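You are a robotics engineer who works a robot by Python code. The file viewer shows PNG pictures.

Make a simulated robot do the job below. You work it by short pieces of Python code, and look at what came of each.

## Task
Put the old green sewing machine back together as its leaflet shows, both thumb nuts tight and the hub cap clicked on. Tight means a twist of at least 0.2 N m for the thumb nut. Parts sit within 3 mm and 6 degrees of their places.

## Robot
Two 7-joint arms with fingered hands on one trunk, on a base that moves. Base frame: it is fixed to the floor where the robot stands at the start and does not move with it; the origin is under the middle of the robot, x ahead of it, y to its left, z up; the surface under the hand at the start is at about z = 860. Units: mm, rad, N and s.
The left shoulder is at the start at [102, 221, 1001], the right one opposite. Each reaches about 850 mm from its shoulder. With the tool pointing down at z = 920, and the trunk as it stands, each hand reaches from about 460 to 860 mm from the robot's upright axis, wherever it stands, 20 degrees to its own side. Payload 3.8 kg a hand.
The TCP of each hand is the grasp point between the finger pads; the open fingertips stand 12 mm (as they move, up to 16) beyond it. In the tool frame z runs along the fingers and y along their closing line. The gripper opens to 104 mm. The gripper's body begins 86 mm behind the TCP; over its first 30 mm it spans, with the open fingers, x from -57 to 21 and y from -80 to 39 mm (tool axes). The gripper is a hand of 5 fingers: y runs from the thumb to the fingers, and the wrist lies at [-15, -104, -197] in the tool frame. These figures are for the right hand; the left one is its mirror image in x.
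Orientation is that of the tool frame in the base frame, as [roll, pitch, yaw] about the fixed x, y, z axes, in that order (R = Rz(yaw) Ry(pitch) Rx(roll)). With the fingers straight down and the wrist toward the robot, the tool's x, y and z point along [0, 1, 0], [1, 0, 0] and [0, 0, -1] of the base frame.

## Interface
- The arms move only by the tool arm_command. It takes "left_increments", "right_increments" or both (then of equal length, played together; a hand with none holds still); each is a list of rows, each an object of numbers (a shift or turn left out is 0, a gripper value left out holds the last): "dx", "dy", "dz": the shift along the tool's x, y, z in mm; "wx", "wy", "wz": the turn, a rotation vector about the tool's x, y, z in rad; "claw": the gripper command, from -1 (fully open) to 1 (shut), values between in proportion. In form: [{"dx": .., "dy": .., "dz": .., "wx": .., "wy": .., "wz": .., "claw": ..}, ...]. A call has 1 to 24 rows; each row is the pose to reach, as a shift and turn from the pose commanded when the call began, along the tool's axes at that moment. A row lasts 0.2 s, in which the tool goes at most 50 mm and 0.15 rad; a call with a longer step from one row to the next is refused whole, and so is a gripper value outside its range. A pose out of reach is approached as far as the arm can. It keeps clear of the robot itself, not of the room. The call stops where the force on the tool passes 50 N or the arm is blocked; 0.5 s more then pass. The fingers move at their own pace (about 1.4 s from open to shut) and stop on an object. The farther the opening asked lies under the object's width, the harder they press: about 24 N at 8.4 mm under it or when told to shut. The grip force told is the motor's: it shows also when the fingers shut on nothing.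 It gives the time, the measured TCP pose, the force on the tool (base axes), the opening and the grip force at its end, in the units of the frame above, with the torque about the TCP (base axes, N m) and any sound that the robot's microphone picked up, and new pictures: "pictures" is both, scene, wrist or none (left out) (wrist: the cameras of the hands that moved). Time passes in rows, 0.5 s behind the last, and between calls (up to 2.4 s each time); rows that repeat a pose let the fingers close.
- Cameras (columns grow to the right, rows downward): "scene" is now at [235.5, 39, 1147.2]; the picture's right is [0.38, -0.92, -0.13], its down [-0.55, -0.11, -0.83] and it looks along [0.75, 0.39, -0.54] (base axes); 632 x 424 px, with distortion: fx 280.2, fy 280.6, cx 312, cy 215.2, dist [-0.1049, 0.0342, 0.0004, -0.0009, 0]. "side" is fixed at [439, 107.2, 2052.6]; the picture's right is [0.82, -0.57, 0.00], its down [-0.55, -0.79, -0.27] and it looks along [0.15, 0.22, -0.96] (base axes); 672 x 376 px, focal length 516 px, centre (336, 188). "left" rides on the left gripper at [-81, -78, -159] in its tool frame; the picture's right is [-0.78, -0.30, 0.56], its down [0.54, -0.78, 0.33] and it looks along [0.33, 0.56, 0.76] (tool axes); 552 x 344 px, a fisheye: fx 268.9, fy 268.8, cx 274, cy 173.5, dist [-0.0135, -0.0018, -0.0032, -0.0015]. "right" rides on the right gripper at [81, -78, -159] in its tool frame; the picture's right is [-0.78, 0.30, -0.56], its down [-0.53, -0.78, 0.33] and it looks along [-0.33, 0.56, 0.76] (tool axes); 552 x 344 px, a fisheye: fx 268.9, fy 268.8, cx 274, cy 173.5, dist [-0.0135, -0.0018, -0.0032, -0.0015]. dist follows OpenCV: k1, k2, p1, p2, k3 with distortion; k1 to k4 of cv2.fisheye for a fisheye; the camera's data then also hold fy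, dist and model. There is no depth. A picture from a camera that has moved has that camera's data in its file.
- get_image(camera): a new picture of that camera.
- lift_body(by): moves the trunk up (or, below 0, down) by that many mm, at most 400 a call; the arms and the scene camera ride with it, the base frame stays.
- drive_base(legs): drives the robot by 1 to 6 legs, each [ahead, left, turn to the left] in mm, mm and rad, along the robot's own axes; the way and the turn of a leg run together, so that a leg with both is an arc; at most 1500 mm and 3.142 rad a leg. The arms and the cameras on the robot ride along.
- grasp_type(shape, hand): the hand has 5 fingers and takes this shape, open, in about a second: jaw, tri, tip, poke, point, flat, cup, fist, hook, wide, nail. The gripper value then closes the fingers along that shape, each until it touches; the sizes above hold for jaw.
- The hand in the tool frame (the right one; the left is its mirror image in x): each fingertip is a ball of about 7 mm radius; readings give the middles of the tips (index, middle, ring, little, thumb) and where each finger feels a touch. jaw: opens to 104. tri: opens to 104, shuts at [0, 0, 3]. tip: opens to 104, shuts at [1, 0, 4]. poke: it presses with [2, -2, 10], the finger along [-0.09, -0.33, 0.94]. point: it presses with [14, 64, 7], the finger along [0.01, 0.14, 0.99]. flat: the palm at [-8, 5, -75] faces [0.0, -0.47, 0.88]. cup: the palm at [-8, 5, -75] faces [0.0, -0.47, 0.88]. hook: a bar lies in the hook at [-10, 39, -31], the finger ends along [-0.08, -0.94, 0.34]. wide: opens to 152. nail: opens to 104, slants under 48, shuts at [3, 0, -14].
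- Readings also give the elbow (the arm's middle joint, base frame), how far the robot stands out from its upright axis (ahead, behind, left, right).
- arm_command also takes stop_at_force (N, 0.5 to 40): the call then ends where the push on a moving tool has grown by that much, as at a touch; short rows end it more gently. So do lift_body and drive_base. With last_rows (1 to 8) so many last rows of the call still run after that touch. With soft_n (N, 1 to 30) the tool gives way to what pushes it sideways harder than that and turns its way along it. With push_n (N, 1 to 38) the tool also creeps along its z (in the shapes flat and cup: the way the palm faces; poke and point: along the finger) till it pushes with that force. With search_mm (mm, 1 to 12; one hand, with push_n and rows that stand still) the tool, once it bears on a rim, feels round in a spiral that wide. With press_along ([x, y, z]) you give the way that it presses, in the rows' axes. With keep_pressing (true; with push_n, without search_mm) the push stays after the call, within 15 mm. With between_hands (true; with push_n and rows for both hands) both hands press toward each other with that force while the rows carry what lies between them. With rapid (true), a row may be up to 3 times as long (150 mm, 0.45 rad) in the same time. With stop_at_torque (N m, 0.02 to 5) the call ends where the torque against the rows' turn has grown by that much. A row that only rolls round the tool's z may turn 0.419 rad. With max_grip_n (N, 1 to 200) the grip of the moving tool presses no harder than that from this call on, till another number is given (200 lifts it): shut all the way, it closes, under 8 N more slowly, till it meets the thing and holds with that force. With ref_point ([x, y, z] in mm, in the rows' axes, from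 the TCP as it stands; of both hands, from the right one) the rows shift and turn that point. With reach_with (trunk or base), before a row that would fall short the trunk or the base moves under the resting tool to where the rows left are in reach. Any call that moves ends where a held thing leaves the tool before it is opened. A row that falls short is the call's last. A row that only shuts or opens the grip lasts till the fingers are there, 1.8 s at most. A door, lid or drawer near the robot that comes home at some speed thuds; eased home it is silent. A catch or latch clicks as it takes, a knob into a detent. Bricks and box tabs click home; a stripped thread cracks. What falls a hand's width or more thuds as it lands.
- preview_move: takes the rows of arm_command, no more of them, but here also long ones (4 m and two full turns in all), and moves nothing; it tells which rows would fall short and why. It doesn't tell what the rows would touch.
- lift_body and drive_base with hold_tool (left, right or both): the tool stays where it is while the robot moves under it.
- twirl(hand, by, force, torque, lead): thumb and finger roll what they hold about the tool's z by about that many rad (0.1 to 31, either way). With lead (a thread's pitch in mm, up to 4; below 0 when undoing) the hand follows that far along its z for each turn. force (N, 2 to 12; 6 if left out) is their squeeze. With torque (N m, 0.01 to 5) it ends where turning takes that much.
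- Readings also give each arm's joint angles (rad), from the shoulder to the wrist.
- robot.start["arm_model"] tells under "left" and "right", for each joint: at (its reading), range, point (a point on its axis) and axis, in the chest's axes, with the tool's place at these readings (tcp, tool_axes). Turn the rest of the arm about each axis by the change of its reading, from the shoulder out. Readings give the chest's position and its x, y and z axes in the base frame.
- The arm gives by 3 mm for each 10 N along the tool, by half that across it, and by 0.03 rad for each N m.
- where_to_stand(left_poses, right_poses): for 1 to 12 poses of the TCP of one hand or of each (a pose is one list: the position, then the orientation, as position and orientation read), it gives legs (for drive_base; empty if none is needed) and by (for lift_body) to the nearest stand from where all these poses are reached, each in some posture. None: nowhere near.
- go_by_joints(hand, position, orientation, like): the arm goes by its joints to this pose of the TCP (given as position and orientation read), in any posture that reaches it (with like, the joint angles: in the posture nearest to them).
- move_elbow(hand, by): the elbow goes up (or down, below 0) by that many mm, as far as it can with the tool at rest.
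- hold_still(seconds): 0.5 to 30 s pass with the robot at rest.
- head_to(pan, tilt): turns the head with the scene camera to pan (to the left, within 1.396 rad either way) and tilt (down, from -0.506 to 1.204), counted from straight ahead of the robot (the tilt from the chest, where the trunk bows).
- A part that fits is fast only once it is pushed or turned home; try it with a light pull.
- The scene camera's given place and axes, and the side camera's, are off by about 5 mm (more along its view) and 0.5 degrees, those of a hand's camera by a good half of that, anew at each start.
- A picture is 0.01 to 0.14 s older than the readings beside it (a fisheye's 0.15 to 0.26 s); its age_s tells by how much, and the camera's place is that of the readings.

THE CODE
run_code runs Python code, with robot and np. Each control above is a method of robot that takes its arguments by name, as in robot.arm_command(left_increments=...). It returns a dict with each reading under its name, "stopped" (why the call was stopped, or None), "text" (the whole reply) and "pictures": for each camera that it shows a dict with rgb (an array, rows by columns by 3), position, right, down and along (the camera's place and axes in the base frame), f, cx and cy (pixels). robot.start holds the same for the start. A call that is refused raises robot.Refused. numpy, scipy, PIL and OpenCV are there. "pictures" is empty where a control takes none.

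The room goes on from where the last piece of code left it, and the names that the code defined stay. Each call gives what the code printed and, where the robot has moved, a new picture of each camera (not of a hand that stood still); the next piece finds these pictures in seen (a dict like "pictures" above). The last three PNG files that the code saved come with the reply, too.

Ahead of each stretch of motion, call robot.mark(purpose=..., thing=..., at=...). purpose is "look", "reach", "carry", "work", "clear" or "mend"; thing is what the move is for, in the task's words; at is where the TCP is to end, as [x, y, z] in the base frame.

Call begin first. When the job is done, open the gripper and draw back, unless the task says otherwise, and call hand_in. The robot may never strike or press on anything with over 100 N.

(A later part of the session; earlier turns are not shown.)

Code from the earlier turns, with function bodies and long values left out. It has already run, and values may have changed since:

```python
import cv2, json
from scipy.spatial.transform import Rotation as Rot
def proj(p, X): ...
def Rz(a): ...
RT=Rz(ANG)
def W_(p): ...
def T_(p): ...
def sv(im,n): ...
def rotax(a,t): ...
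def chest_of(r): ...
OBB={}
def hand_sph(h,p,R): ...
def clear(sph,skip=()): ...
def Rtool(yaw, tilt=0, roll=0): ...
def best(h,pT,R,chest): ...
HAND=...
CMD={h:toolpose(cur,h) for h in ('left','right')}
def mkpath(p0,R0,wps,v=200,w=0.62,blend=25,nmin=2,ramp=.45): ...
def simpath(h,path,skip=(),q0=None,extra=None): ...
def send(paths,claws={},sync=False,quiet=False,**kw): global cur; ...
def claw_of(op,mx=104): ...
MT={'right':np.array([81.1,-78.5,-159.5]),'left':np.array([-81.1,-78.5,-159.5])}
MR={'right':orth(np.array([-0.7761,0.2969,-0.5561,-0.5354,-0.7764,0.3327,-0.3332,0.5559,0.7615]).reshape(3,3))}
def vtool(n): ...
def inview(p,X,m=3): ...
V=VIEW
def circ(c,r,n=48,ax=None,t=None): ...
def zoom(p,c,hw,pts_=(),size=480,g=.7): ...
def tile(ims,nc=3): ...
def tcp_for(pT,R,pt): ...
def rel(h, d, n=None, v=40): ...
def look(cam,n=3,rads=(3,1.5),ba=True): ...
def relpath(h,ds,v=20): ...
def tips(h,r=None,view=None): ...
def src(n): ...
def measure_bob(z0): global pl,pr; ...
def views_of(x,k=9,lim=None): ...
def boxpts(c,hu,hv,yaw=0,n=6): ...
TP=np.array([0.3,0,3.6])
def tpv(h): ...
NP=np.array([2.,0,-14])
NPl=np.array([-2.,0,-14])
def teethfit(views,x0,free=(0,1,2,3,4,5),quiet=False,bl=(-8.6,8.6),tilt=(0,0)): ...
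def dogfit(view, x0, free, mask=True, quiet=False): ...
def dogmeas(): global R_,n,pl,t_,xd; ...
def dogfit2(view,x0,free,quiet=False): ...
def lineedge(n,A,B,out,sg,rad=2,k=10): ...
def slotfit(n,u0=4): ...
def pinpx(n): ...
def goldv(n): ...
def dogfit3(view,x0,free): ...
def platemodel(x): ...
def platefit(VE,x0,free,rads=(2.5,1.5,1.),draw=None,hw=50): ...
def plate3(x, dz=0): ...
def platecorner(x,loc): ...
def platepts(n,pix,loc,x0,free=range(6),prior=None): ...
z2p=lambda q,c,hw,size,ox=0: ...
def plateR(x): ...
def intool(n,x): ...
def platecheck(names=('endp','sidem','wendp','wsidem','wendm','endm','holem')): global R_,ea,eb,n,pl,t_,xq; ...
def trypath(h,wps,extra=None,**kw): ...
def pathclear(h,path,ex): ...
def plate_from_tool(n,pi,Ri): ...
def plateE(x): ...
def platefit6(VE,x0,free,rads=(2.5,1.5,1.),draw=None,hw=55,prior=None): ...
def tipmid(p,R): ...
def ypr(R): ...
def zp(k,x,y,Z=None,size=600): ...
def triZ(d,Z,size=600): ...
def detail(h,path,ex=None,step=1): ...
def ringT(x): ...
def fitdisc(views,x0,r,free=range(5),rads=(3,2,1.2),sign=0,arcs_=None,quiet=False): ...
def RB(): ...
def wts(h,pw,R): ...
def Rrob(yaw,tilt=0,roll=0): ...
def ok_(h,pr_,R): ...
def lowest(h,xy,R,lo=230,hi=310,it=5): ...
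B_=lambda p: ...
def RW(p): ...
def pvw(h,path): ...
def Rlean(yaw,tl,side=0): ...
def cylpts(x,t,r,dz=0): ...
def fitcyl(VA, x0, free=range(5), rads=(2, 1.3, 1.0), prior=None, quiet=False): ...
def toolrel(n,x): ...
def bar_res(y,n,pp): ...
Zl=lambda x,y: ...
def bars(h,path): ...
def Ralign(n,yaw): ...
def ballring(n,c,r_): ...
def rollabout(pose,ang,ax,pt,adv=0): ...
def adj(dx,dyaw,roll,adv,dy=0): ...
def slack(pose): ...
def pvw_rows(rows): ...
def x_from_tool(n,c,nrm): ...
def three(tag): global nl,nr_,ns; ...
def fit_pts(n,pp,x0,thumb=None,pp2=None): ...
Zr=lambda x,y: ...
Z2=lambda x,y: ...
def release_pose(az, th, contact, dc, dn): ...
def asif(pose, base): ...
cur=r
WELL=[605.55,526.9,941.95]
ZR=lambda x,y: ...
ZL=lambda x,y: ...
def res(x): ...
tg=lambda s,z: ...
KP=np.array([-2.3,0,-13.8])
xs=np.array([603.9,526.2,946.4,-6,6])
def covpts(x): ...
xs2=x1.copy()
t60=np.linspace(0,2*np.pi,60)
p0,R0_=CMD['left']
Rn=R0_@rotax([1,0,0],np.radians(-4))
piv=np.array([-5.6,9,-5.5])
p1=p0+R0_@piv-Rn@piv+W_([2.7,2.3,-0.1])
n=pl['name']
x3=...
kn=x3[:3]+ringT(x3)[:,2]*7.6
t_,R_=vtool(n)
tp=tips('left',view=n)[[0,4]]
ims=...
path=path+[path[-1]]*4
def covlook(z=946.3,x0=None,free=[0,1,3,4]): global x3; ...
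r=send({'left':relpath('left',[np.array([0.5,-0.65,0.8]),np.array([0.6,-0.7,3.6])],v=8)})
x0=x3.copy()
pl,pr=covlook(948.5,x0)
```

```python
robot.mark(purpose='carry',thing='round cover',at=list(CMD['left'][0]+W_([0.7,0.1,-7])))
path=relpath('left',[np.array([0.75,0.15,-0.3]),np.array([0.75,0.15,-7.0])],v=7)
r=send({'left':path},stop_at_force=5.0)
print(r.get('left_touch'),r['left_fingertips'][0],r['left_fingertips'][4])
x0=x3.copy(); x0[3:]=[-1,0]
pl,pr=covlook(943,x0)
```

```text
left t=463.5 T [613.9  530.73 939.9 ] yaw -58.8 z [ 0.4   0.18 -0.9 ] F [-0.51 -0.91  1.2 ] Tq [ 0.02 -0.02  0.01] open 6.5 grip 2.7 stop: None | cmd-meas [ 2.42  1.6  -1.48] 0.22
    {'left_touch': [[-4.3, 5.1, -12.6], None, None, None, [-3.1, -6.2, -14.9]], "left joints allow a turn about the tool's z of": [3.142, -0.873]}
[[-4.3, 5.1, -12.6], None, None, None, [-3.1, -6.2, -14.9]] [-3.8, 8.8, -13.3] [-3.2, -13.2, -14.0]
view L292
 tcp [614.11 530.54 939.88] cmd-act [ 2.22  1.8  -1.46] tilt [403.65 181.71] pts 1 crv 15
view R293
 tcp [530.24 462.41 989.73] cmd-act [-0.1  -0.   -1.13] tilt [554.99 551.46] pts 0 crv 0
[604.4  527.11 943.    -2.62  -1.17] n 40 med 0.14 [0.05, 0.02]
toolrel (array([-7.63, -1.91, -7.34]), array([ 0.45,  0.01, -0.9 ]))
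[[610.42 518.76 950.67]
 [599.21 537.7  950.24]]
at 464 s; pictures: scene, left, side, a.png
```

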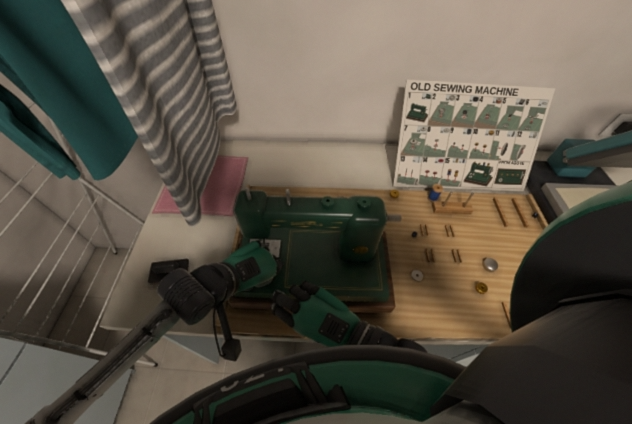

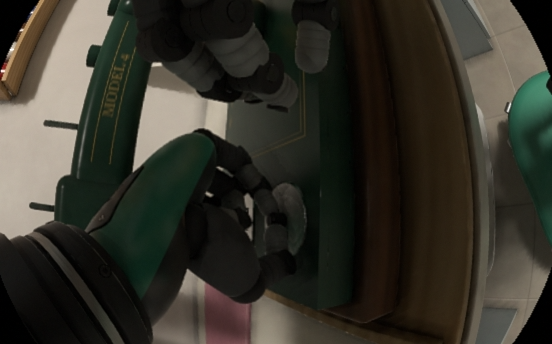

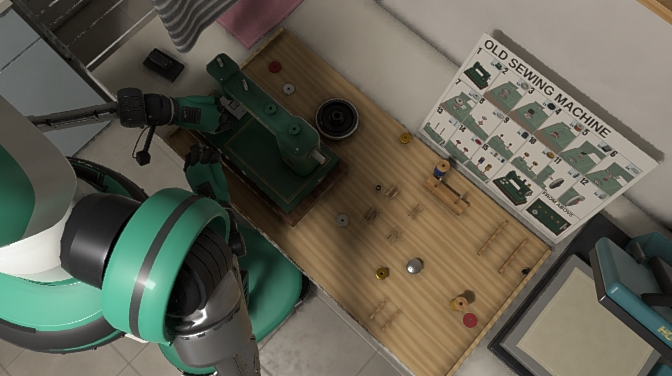

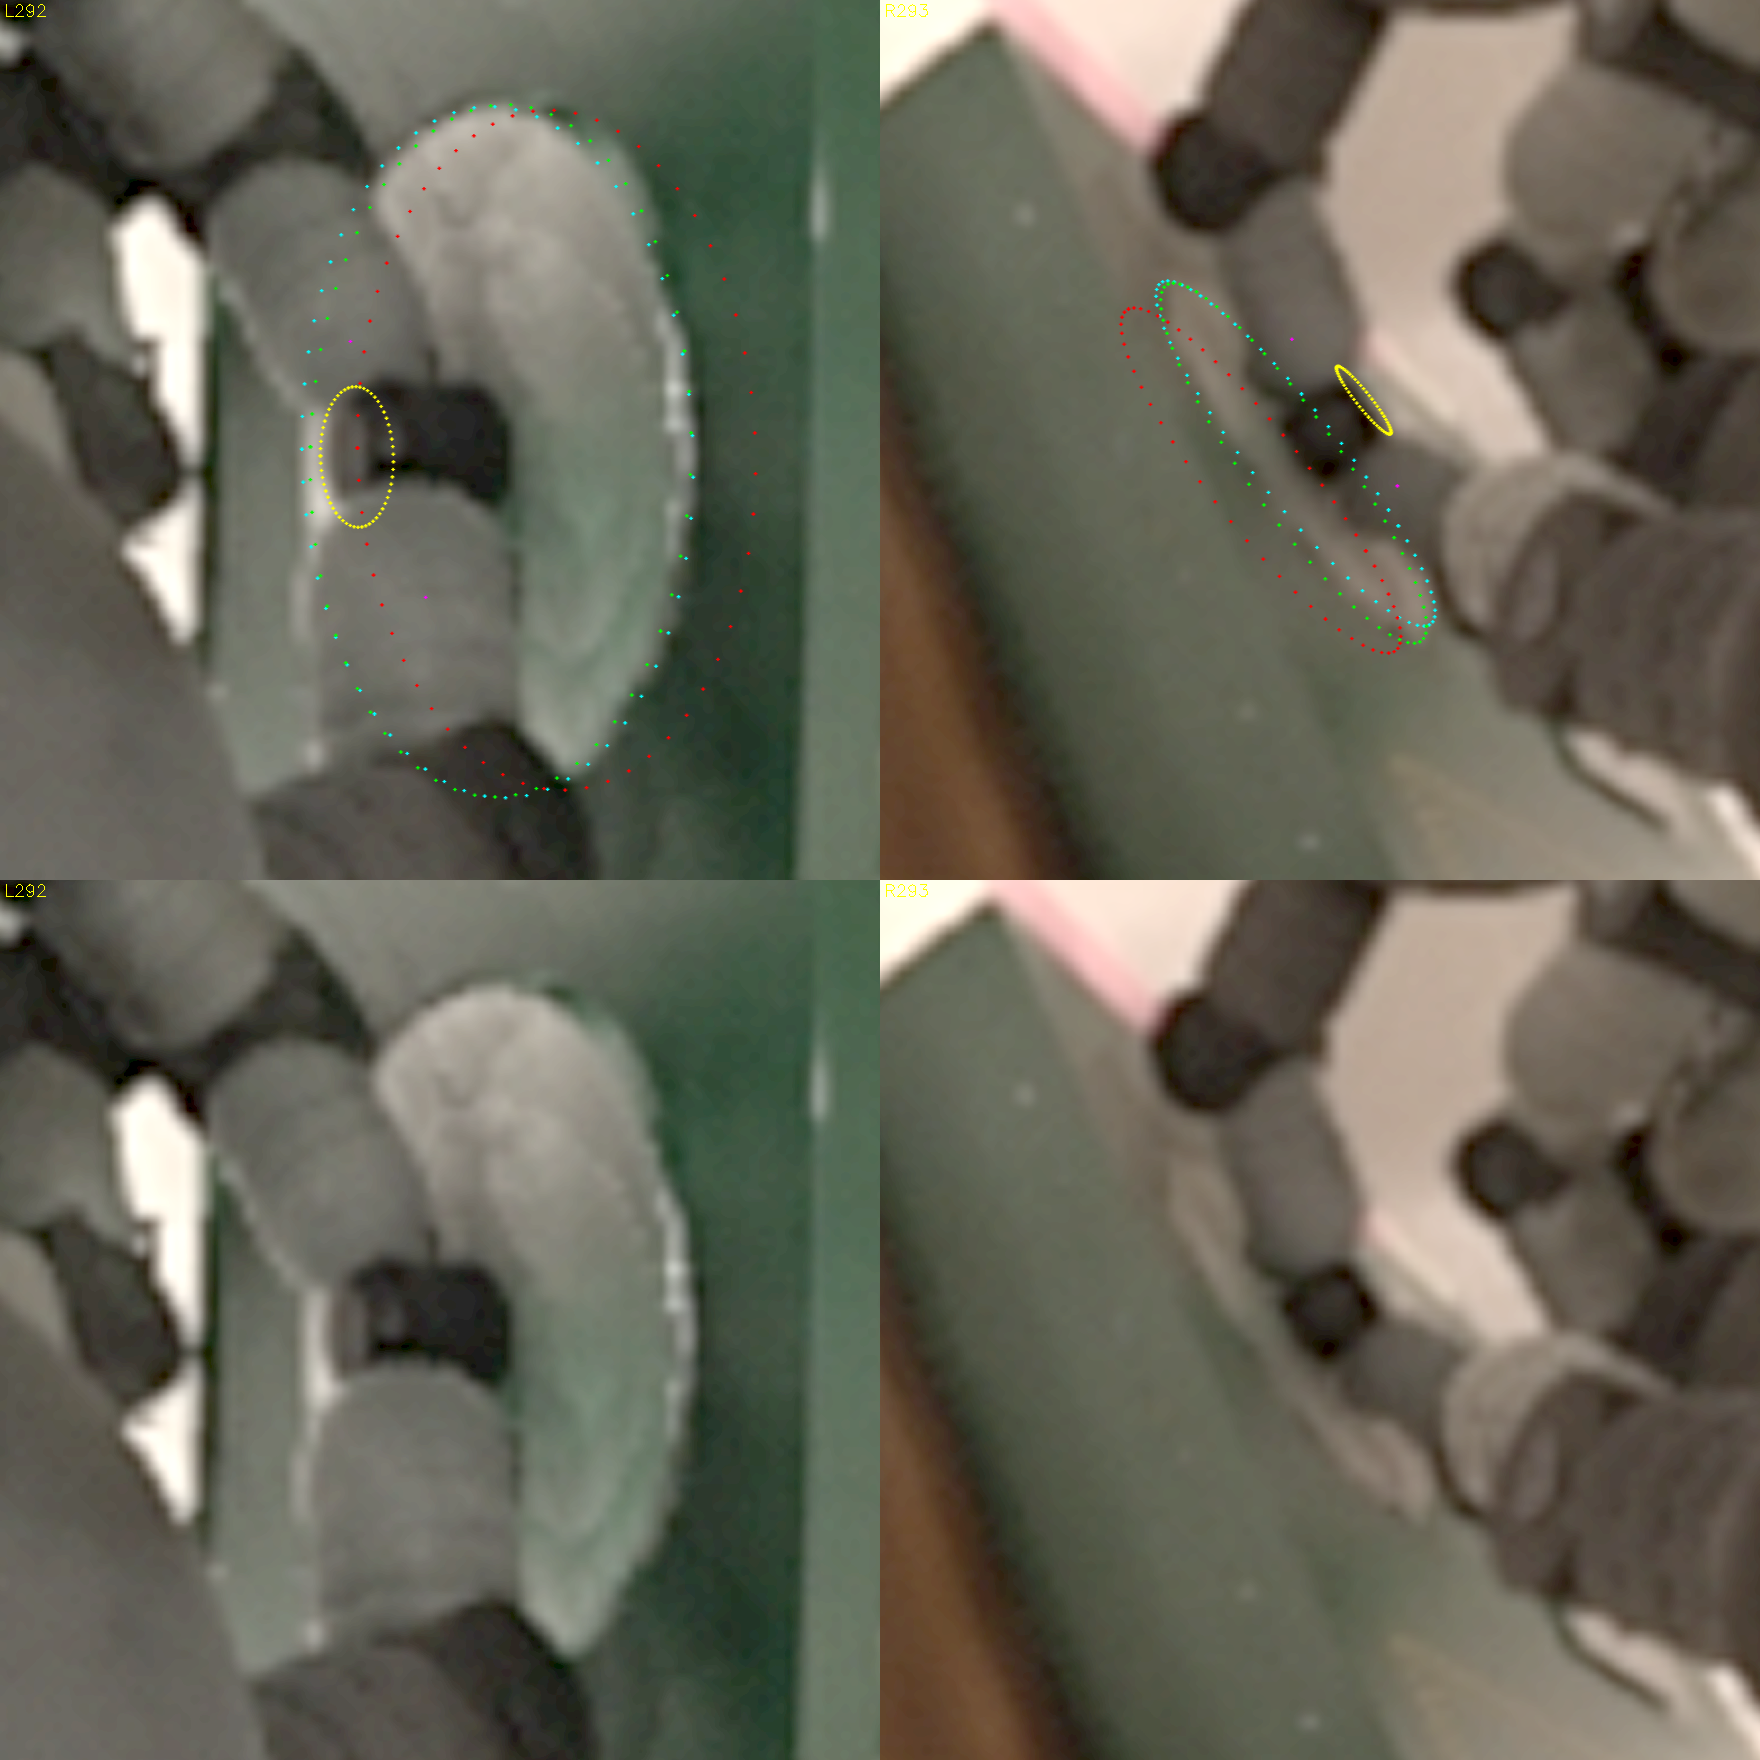

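```python
cL,aL,hL=OBB['leaflet']
vs=views_of(cL); print(vs[:10],[round(np.linalg.norm(V[n]['position']-W_(cL))) for n in vs[:10]])
def leaf(n,a0,a1,b0,b1,sc=4):
    A,B=np.meshgrid(np.arange(a1,a0,-1/sc),np.arange(b1,b0,-1/sc),indexing='ij')
    X=cL+A[...,None]*aL[0]+B[...,None]*aL[1]
    uv=proj(V[n],X@RT.T).astype(np.float32)
    im=cv2.remap(V[n]['rgb'].astype(np.float32),uv[...,0],uv[...,1],cv2.INTER_LANCZOS4).clip(0,255)
    return (255*(im/np.percentile(im,99)).clip(0,1)).astype(np.uint8)
sv(leaf(vs[0],-160,160,-220,220),'a.png'); sv(leaf(vs[1],-160,160,-220,220),'b.png')
```

```text
['D23', 'D26', 'D29', 'D33', 'D36', 'D38', 'D41', 'D43', 'D45', 'D47'] [1198, 1198, 1198, 1198, 1198, 1198, 1198, 1198, 1198, 1198]
at 464 s; pictures: a.png, b.png
```

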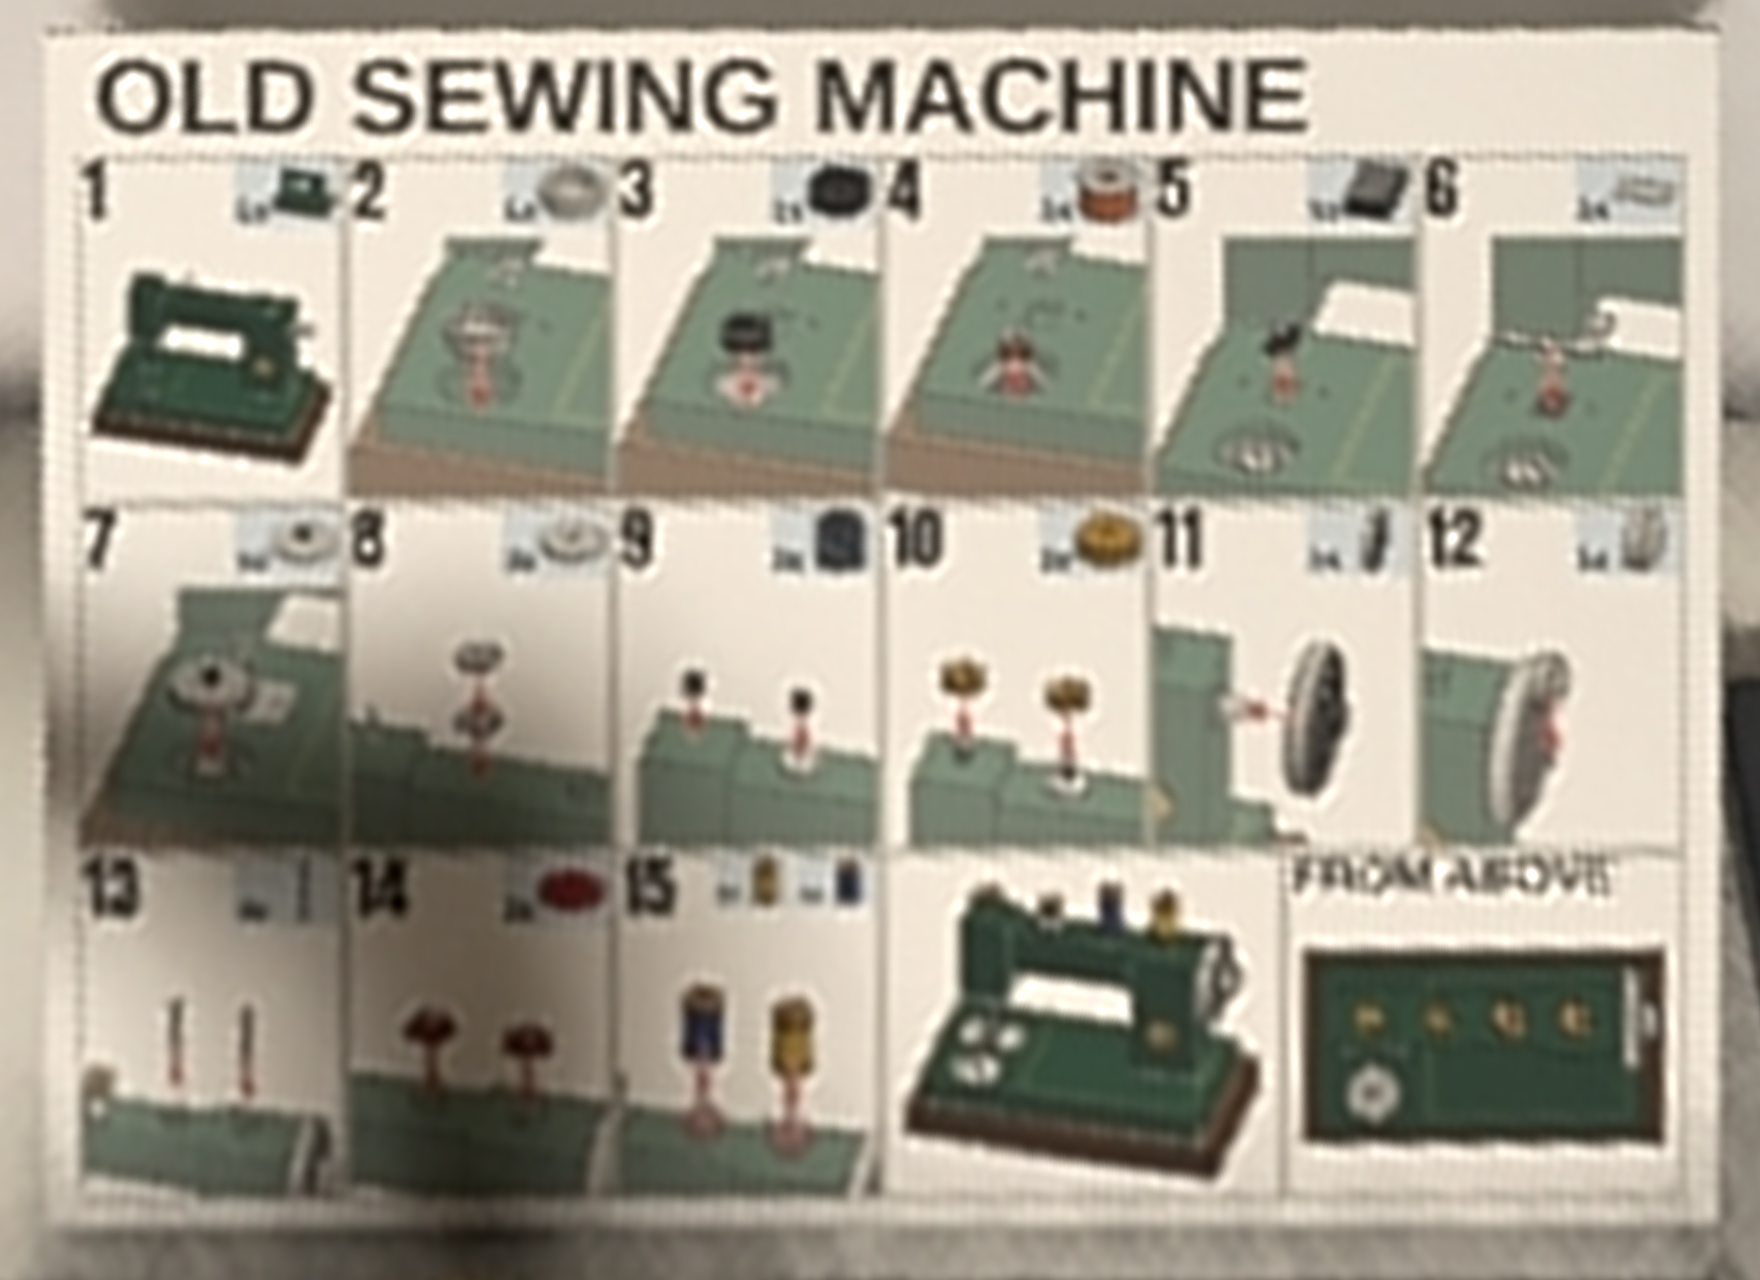

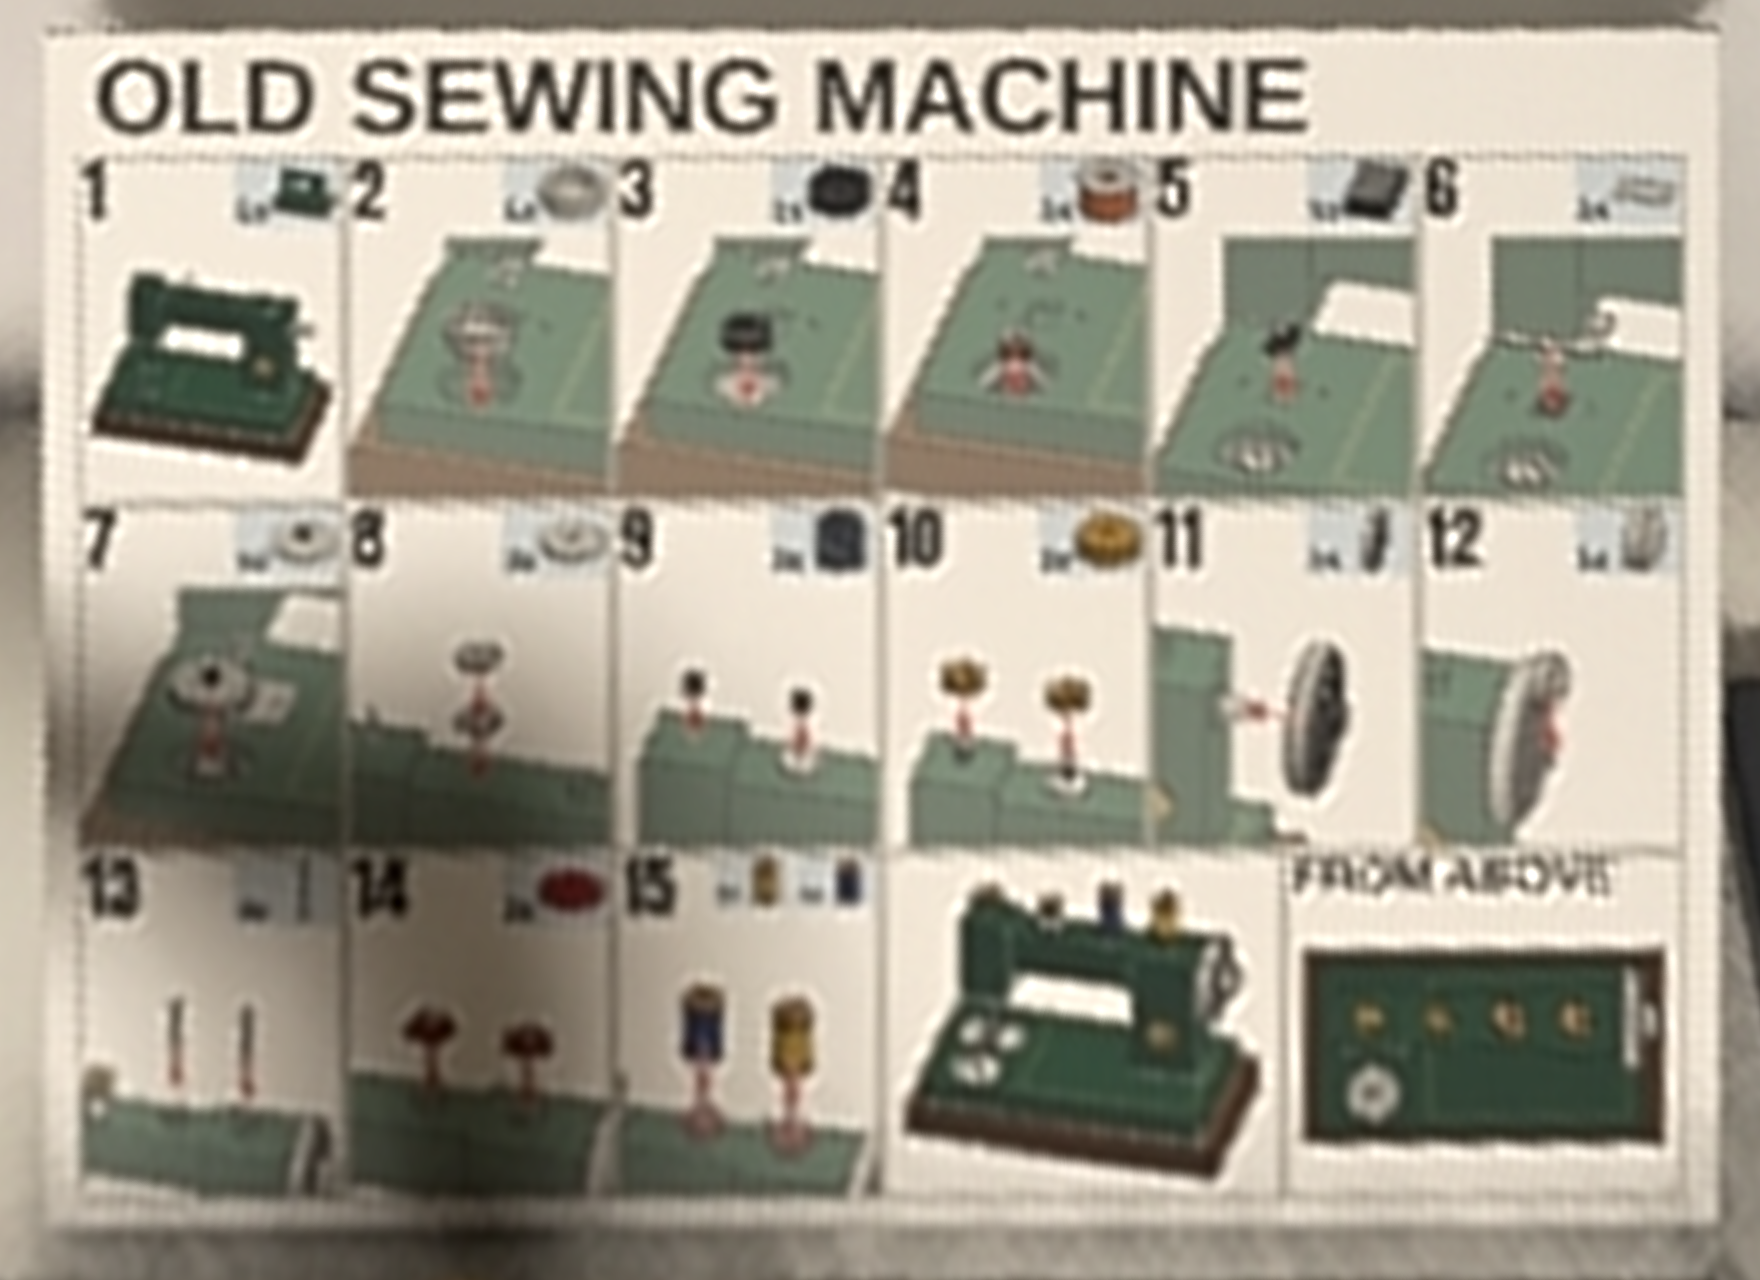

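```python
S1=np.array([678,531,1137.]); S2=np.array([678,462,1136.])
def azel(n,x):
    d=T_(np.array(V[n]['position']))-x; return round(np.linalg.norm(d)),round(np.degrees(np.arctan2(d[1],d[0]))),round(np.degrees(np.arcsin(d[2]/np.linalg.norm(d))))
vs=views_of(S2-[0,0,10]); 
sel=[];
for n in vs:
    a=azel(n,S2)
    if a[0]<420 and all(abs(a[1]-b[1])>5 or abs(a[2]-b[2])>5 for m,b in sel): sel.append((n,a))
print(sel)
def studpts(S,r=3,h=39): return [circ(W_(S),r,t=t60[::3]),np.array([W_(S-[0,0,k]) for k in range(0,h+1,3)])]
ims=[]
for n,a in sel[:12]:
    ims.append(zoom(V[n],proj(V[n],W_(S2-[0,0,18])),30*V[n]['f']/a[0]*1.1,studpts(S2),size=440))
sv(tile(ims,4),'a.png')
```

```text
[('L205', (96, -177, 40)), ('R6', (211, -120, 71)), ('R12', (238, 142, 9)), ('L282', (248, 167, -16)), ('R215', (256, -157, -2)), ('R265', (286, -169, -32)), ('R7', (306, -78, 39)), ('R5', (314, 121, 64)), ('R4', (366, -173, 51))]
at 464 s; pictures: a.png
```

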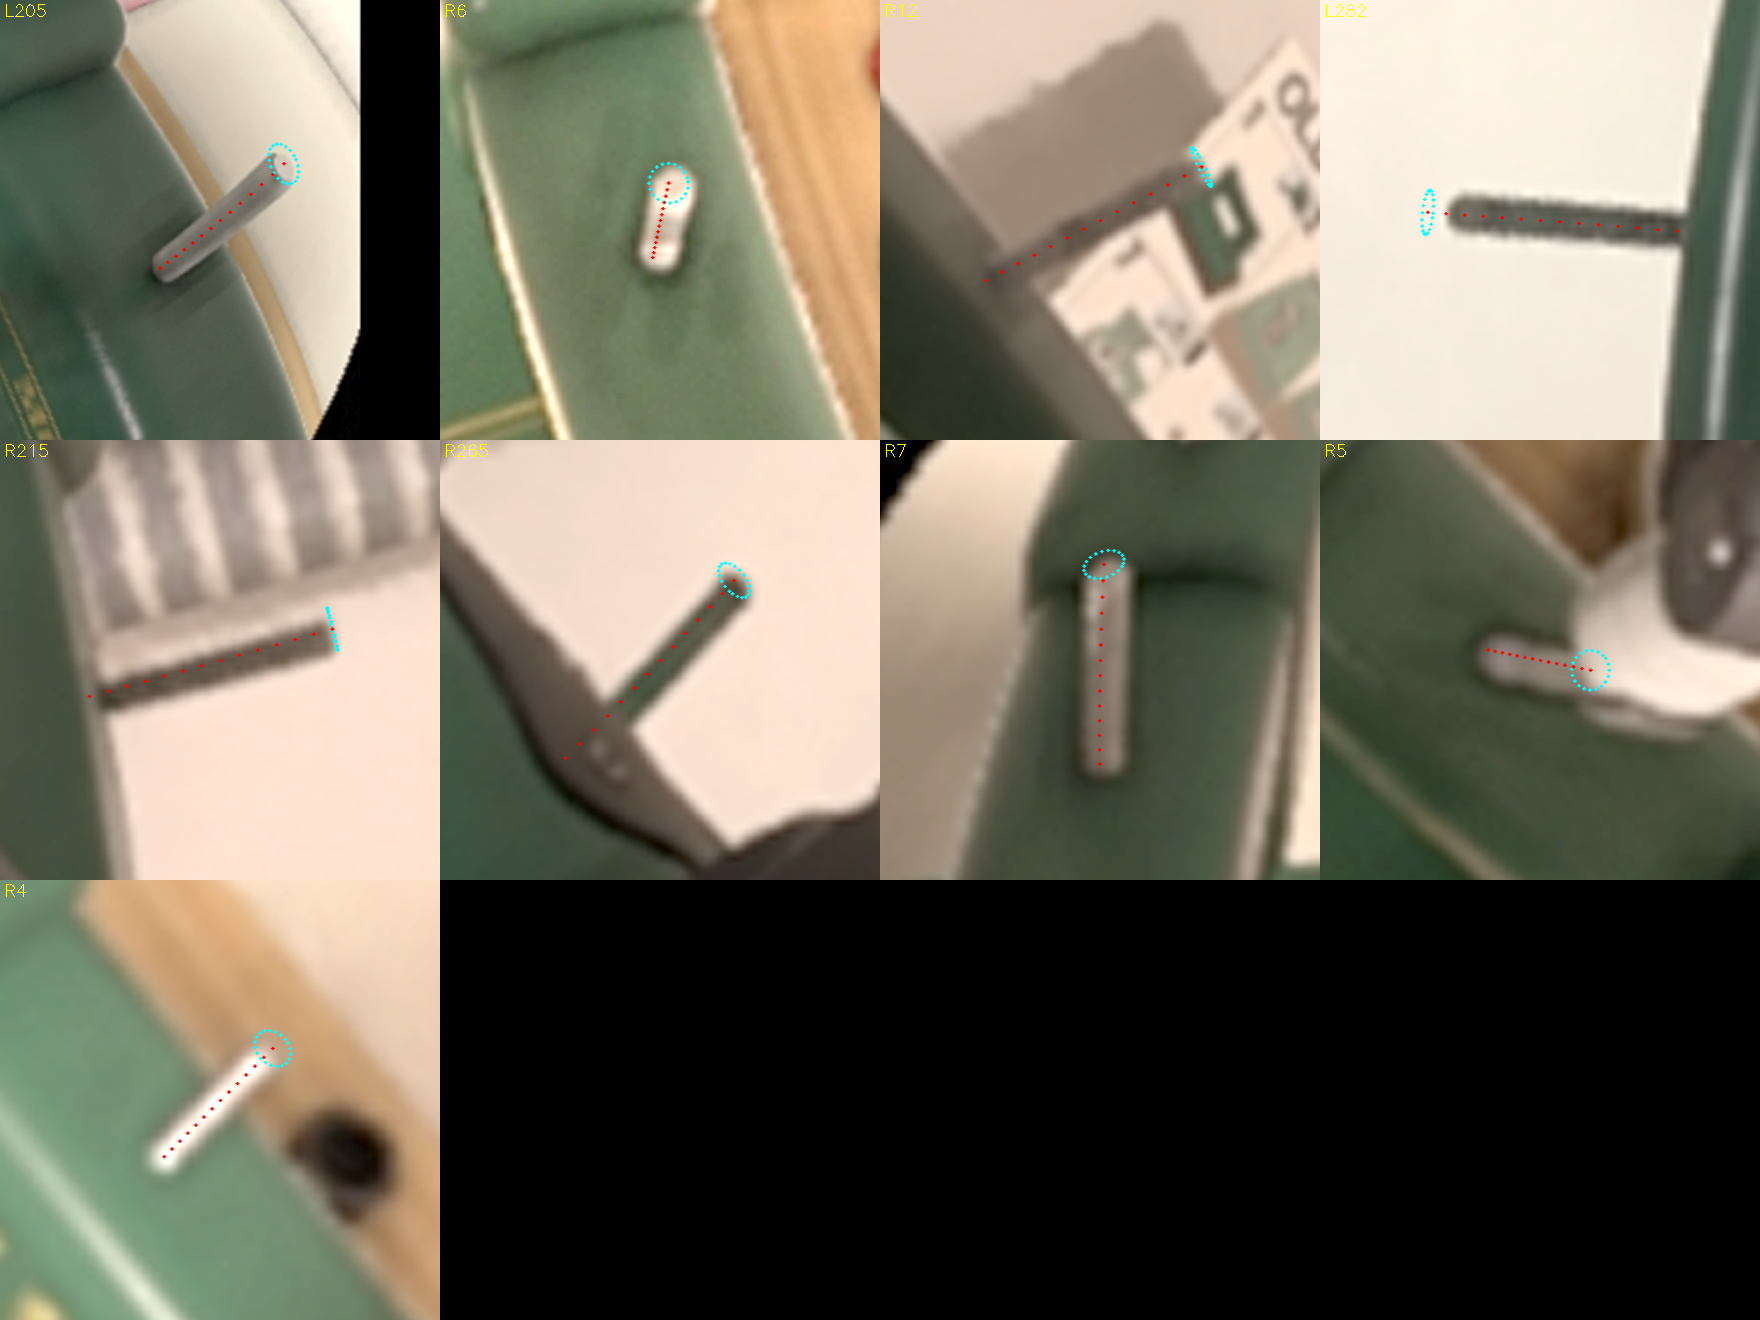

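```python
print(NP,NPl,TP,KP); print(HAND.round(0).tolist())
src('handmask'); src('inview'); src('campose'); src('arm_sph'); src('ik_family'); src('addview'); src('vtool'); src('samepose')
ch=chest_of(cur)
for nm,pt in [('discR',[646,165,873]),('discL',[803,491.5,873]),('stud2top',[678.5,461,1138]),('stud2bot',[678.5,461,1100]),('stud1top',[678.5,530,1140]),('stud1bot',[678.5,530,1110])]:
    print(nm,[(y,best('right',tcp_for(pt,Rtool(y),NP),Rtool(y),ch)) for y in range(0,140,15)])
```

```text
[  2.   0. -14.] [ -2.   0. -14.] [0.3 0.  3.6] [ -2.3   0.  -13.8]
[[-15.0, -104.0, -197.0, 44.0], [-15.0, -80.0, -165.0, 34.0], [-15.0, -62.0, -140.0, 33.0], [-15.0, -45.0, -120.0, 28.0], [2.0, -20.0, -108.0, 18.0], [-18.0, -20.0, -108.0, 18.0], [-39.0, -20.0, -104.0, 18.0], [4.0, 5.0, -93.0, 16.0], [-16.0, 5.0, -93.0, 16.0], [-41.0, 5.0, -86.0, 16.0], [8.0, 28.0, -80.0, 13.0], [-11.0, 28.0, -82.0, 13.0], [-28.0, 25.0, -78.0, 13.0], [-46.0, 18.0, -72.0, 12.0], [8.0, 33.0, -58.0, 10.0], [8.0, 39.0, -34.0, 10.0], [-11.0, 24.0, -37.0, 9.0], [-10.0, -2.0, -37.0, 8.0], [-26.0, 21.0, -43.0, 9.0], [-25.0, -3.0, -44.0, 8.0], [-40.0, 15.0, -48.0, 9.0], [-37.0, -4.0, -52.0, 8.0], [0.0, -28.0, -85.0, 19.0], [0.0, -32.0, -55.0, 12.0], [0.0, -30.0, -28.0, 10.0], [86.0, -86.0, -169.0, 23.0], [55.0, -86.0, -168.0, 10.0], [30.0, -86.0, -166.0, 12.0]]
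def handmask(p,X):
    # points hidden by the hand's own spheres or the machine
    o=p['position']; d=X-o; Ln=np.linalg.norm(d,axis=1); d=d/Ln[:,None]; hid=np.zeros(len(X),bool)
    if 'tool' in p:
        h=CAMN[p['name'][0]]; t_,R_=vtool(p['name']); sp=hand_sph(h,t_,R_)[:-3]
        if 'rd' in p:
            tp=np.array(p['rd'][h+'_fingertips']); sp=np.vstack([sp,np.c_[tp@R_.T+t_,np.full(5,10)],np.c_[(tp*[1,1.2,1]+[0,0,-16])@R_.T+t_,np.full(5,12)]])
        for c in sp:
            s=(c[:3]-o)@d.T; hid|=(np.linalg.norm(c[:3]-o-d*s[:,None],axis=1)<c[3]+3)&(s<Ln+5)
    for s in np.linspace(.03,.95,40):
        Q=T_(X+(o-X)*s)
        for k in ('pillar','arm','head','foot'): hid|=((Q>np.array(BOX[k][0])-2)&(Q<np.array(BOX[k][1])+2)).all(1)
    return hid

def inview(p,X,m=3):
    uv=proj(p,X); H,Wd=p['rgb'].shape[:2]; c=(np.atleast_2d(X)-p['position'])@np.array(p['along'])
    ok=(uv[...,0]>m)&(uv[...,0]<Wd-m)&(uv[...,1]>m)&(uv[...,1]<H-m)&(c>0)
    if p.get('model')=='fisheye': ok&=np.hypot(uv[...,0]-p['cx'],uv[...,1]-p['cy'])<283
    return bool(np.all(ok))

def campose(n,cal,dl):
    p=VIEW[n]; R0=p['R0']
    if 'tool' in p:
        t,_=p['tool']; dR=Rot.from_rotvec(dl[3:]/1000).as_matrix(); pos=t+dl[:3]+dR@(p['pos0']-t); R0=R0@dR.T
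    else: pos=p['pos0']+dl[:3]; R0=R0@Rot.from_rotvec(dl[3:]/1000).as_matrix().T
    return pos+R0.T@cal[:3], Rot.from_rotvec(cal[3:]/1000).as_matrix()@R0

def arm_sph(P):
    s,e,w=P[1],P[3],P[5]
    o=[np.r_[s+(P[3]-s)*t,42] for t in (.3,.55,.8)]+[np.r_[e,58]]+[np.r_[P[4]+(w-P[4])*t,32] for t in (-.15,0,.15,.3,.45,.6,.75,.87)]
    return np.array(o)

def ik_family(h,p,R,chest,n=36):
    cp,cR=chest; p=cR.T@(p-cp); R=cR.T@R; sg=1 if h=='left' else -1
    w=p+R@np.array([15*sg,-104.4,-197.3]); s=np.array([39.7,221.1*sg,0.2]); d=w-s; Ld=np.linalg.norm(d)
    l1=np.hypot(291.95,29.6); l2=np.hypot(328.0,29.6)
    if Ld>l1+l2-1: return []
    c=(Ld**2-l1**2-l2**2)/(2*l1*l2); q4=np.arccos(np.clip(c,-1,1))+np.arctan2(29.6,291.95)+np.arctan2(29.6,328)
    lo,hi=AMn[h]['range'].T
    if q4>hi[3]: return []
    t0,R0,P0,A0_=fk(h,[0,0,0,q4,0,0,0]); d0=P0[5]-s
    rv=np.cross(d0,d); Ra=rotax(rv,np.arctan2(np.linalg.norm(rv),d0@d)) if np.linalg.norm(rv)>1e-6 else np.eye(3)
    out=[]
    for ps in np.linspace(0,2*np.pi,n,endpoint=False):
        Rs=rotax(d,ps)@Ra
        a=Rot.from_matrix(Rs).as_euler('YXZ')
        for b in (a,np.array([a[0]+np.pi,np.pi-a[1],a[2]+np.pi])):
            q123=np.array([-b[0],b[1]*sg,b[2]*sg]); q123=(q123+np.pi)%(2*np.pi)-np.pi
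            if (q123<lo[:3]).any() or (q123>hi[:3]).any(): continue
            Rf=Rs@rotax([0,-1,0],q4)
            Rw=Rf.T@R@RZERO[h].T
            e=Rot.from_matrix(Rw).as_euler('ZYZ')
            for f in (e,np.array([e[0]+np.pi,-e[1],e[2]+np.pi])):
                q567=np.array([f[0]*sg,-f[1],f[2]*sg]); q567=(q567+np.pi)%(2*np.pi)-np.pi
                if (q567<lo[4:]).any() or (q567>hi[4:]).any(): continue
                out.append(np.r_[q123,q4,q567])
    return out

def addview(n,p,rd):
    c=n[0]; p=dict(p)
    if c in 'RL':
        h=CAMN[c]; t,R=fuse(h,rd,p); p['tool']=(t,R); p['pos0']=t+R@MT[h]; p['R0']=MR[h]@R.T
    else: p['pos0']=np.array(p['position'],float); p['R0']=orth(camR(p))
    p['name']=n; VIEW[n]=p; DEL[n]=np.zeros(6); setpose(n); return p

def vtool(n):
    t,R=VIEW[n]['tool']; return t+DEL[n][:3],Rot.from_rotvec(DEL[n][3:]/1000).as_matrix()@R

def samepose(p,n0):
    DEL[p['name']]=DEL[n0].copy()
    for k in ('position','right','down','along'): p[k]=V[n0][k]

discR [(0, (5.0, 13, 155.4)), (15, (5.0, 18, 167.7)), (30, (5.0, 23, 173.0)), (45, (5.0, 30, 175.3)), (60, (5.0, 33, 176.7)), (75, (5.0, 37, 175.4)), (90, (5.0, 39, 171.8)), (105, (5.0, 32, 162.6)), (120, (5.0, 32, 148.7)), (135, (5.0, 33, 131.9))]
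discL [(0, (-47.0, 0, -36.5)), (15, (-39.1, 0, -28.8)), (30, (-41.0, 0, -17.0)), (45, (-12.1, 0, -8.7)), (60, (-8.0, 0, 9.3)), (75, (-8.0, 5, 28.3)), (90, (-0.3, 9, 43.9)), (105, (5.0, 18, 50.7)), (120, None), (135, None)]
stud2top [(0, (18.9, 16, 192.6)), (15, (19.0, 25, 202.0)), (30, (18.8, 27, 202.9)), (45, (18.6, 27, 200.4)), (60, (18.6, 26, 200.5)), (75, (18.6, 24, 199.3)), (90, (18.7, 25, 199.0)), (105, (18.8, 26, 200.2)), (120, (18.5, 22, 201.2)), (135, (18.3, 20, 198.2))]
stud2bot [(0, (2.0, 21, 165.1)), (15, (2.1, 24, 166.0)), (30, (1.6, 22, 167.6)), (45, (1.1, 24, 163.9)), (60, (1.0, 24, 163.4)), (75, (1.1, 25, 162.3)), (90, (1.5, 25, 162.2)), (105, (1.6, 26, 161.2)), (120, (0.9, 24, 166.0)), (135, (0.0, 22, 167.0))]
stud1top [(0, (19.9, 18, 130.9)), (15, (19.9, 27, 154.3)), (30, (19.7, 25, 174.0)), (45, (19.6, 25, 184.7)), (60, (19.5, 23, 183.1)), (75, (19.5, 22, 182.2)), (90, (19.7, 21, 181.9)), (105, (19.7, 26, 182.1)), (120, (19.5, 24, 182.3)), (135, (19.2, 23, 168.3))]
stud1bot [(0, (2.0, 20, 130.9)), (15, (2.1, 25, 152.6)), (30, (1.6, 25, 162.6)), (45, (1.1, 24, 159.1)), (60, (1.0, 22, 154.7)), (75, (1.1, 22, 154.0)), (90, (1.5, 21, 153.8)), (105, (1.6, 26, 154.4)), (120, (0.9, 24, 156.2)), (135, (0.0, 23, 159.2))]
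at 464 s; pictures: none, as the robot has not moved
```

```python
def fakeview(h,pT,R,op=20):
    p=dict(V['L292' if h=='left' else 'R293']); t_=W_(pT); R0=MR[h]@R.T
    p.update(position=t_+R@MT[h],right=R0[0],down=R0[1],along=R0[2]); return p
def selfocc(h,pT,R,X,p,m=8):
    sp=hand_sph(h,W_(pT),R)[:-3]; tp=np.array([[0,18,-14,10],[0,-18,-14,12.]]); sp=np.vstack([sp,np.c_[tp[:,:3]@R.T+W_(pT),tp[:,3]]])
    o=p['position']; d=X-o; d/=np.linalg.norm(d,axis=1)[:,None]; s=(sp[:,:3]-o)@d.T
    dist=np.linalg.norm((sp[:,:3]-o)[:,None]-s[...,None]*d[None],axis=2)-sp[:,3:4]
    return np.where(s>0,dist,1e3).min()
tg=np.array([W_(q) for q in ([678,461,1150],[678,461,1095],[678,530,1150],[678,530,1104])])
RH=np.vstack([hand_sph('right',W_(tcp_for(pt,Rtool(y),NP)),Rtool(y)) for y in (30,60,90,105) for pt in ([678,461,1100],[678,530,1110],[678,530,1170])])
def sphd(A,B): return (np.linalg.norm(A[:,None,:3]-B[None,:,:3],axis=2)-A[:,None,3]-B[None,:,3]).min()
res=[]; Rc=CMD['left'][1]
for camp in ([545,600,1165],[560,610,1160],[530,580,1170],[570,630,1165]):
  for yaw in range(-120,31,10):
    for tilt in range(-30,61,10):
        for roll in range(-30,71,10):
            R=Rtool(yaw,tilt,roll); pT=np.array(camp)-T_(R@MT['left']); p=fakeview('left',pT,R)
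            if not inview(p,tg,25): continue
            rr=np.linalg.norm(proj(p,tg)-[274,173],axis=1).max()
            so=selfocc('left',pT,R,tg,p)
            if so<8: continue
            hs=hand_sph('left',W_(pT),R); c=clear(hs)[0]; dr=sphd(hs,RH)
            if c<25 or dr<30: continue
            res.append((np.degrees(Rot.from_matrix(Rc.T@R).magnitude()).round(),camp,yaw,tilt,roll,pT.round(),round(rr),round(so),c,round(dr)))
res.sort(key=lambda a:a[0]); print(len(res))
for a in res[:25]: print(a,best('left',a[5],Rtool(*a[2:5]),ch))
```

```text
0
at 464 s; pictures: none, as the robot has not moved
```

```python
print(MT,MR['left'])
from collections import Counter
res=[]; cnt=Counter()
for camp in ([545,600,1165],[530,610,1160],[510,580,1170],[540,640,1165],[500,620,1190],[480,570,1150]):
  for yaw in range(-150,61,10):
    for tilt in range(-40,61,10):
        for roll in range(-40,71,10):
            R=Rtool(yaw,tilt,roll); pT=np.array(camp)-T_(R@MT['left']); p=fakeview('left',pT,R)
            if not inview(p,tg,20): cnt['fov']+=1; continue
            rr=np.linalg.norm(proj(p,tg)-[274,173],axis=1).max()
            so=selfocc('left',pT,R,tg,p)
            if so<5: cnt['occ']+=1; continue
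            hs=hand_sph('left',W_(pT),R); c=clear(hs)[0]; dr=sphd(hs,RH)
            if c<20: cnt['env']+=1; continue
            if dr<20: cnt['rh']+=1; continue
            res.append((np.degrees(Rot.from_matrix(Rc.T@R).magnitude()).round(),camp,yaw,tilt,roll,pT.round(),round(rr),round(so),c,round(dr)))
res.sort(key=lambda a:a[0]); print(len(res),cnt)
for a in res[:30]: print(a,best('left',a[5],Rtool(*a[2:5]),ch))
```

```text
{'right': array([  81.1,  -78.5, -159.5]), 'left': array([ -81.1,  -78.5, -159.5])} [[-0.78 -0.3   0.56]
 [ 0.54 -0.78  0.33]
 [ 0.33  0.56  0.76]]
5 Counter({'fov': 14767, 'occ': 1830, 'env': 681, 'rh': 141})
(np.float64(58.0), [480, 570, 1150], -60, -30, -20, array([ 552.,  463., 1003.]), 264, 21, 24.7, 57) (24.4, 27, 86.2)
(np.float64(66.0), [500, 620, 1190], -60, -40, -10, array([ 526.,  514., 1028.]), 242, 28, 25.0, 55) (25.4, 24, 65.7)
(np.float64(68.0), [500, 620, 1190], -60, -40, -20, array([ 549.,  500., 1044.]), 204, 12, 21.8, 34) (22.2, 25, 71.7)
(np.float64(70.0), [480, 570, 1150], -60, -40, -30, array([ 553.,  441., 1022.]), 252, 19, 26.4, 51) (26.0, 26, 97.2)
(np.float64(74.0), [480, 570, 1150], -70, -40, -40, array([ 551.,  423., 1043.]), 254, 10, 29.0, 41) (28.7, 26, 89.9)
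at 464 s; pictures: none, as the robot has not moved
```

```python
tg=np.array([W_(q) for q in ([678,461,1148],[678,461,1097],[678,530,1148],[678,530,1106],[678,390,1112],[678,326,1112],[678,326,1170])])
res=[]
rng=np.random.default_rng(0)
for it in range(60000):
    camp=np.array([rng.uniform(470,560),rng.uniform(540,660),rng.uniform(1140,1200)]); a=(rng.uniform(-85,-30),rng.uniform(-60,0),rng.uniform(-50,10))
    R=Rtool(*a); pT=camp-T_(R@MT['left']); p=fakeview('left',pT,R)
    uv=proj(p,tg); rr=np.linalg.norm(uv-[274,173],axis=1).max()
    if rr>235 or uv[:,1].min()<18 or uv[:,1].max()>326: continue
    so=selfocc('left',pT,R,tg,p)
    if so<6: continue
    hs=hand_sph('left',W_(pT),R); c=clear(hs)[0]
    if c<20: continue
    dr=sphd(hs,RH)
    if dr<28: continue
    d=camp-[678,461,1137]
    res.append((round(np.linalg.norm(d)),round(np.degrees(np.arctan2(d[1],d[0]))),np.degrees(Rot.from_matrix(Rc.T@R).magnitude()).round(),camp.round(),np.round(a),pT.round(),round(rr),round(so),c,round(dr)))
res.sort(key=lambda a:a[0]+a[2]); print(len(res))
for a in res[:14]: print(a,best('left',a[5],Rtool(*a[4]),ch))
```

```text
672
(206, 155, np.float64(85.0), array([ 495.,  547., 1179.]), array([-32., -53., -18.]), array([ 574.,  437., 1038.]), 220, 17, 21.6, 35) (20.7, 20, 122.9)
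(216, 153, np.float64(76.0), array([ 494.,  556., 1196.]), array([-53., -47., -25.]), array([ 556.,  430., 1061.]), 235, 8, 24.8, 34) (24.9, 27, 95.3)
(210, 147, np.float64(86.0), array([ 506.,  573., 1182.]), array([-34., -56., -15.]), array([ 567.,  453., 1039.]), 215, 21, 20.9, 31) (21.0, 20, 110.0)
(208, 153, np.float64(89.0), array([ 499.,  552., 1192.]), array([-44., -59., -26.]), array([ 564.,  417., 1066.]), 230, 12, 27.2, 30) (27.1, 22, 114.0)
(217, 158, np.float64(80.0), array([ 478.,  542., 1160.]), array([-52., -47., -38.]), array([ 576.,  416., 1048.]), 227, 7, 20.1, 32) (19.9, 27, 121.6)
(213, 144, np.float64(84.0), array([ 510.,  585., 1181.]), array([-51., -55., -24.]), array([ 559.,  448., 1051.]), 223, 14, 20.0, 29) (20.3, 26, 88.7)
(230, 155, np.float64(67.0), array([ 472.,  556., 1175.]), array([-58., -37., -30.]), array([ 556.,  434., 1047.]), 233, 6, 27.4, 39) (27.0, 27, 104.7)
(216, 151, np.float64(82.0), array([ 490.,  563., 1170.]), array([-44., -52., -26.]), array([ 565.,  439., 1039.]), 224, 16, 24.6, 39) (25.1, 27, 118.0)
(213, 143, np.float64(85.0), array([ 510.,  587., 1175.]), array([-59., -56., -30.]), array([ 554.,  442., 1052.]), 233, 17, 22.7, 34) (22.7, 26, 83.6)
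(233, 154, np.float64(66.0), array([ 471.,  563., 1167.]), array([-59., -35., -30.]), array([ 555.,  441., 1040.]), 233, 7, 27.1, 40) (27.2, 27, 104.8)
(216, 156, np.float64(83.0), array([ 490.,  547., 1197.]), array([-41., -53., -24.]), array([ 565.,  426., 1063.]), 218, 8, 26.6, 31) (26.7, 21, 121.0)
(235, 148, np.float64(64.0), array([ 484.,  580., 1197.]), array([-60., -37., -19.]), array([ 538.,  466., 1048.]), 233, 12, 33.7, 38) (33.9, 27, 84.3)
(215, 155, np.float64(84.0), array([ 488.,  549., 1185.]), array([-34., -53., -19.]), array([ 564.,  436., 1045.]), 220, 15, 29.7, 38) (29.5, 20, 129.4)
(224, 158, np.float64(77.0), array([ 472.,  544., 1168.]), array([-33., -44., -27.]), array([ 582.,  454., 1035.]), 191, 12, 24.8, 33) (25.5, 23, 148.3)
at 464 s; pictures: none, as the robot has not moved
```

```python
p0,R0_=CMD['left']
pe=T_(p0)+[-28,-8,42]
robot.mark(purpose='clear',thing='round cover',at=list(W_(pe)))
path=[(p0+W_([0,-0.2,0.4]),R0_)]*3+mkpath(p0+W_([0,-0.2,0.4]),R0_,[(p0+W_([-2,-1,14]),R0_),(W_(pe),Rtool(-57,16,-6))],v=70,ramp=.3)
simpath('left',path,())
RHn=hand_sph('right',*CMD['right']); print(min(sphd(hand_sph('left',p,R),RHn) for p,R in path))
r=send({'left':path},{'left':claw_of(22)})
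pl=look('left',ba=False); pr=look('right',ba=False)
wl=np.array([WELL[0],WELL[1],941.95,0,0])
x0=np.array([605.5,526.9,942.5,0,0])
x4=fitcyl({pl['name']:[(26.35,0,'all',-1)]},x0,free=[0,1,3,4],rads=(3,2,1.3,1))
ims=[zoom(V[m],proj(V[m],W_(wl[:3])[None])[0],48,pp,size=880,g=.55) for pp in ([cylpts(x4,t60,26.35,0),cylpts(x4,t60,5.2,10.5),cylpts(wl,t60,26.6,0)],[]) for m in (pl['name'],pr['name'])]
sv(tile(ims,2),'a.png')
```

```text
sim left rows 9 ik True hand (7.8, 'head', 13, 0) arm (135.4, 'shirt', 11, 0) jmargin 0.40 elbow [ 219.  796. 1154.] q [ 0.26  0.68 -0.94  2.12  0.66 -0.88 -0.46]
45.8416359326728
left t=466.6 T [585.31 522.26 981.4 ] yaw -58.6 z [ 0.29  0.07 -0.95] F [ 0.98 -0.22  0.4 ] Tq [-0.02 -0.03  0.  ] open 23.1 grip 0.0 stop: None | cmd-meas [ 3.01  2.08 -0.98] 0.28
    {"left joints allow a turn about the tool's z of": [4.014, -1.047]}
view L294
 tcp [586.15 522.36 982.12] cmd-act [ 2.18  1.97 -1.71] tilt [289.04  63.99] pts 1 crv 14
view R295
 tcp [530.34 462.5  989.68] cmd-act [-0.2  -0.09 -1.08] tilt [554.96 551.42] pts 0 crv 0
[607.01 526.55 942.5   -1.23  -1.52] n 72 med 0.22 [-0.02]
at 467 s; pictures: scene, left, side, a.png
```

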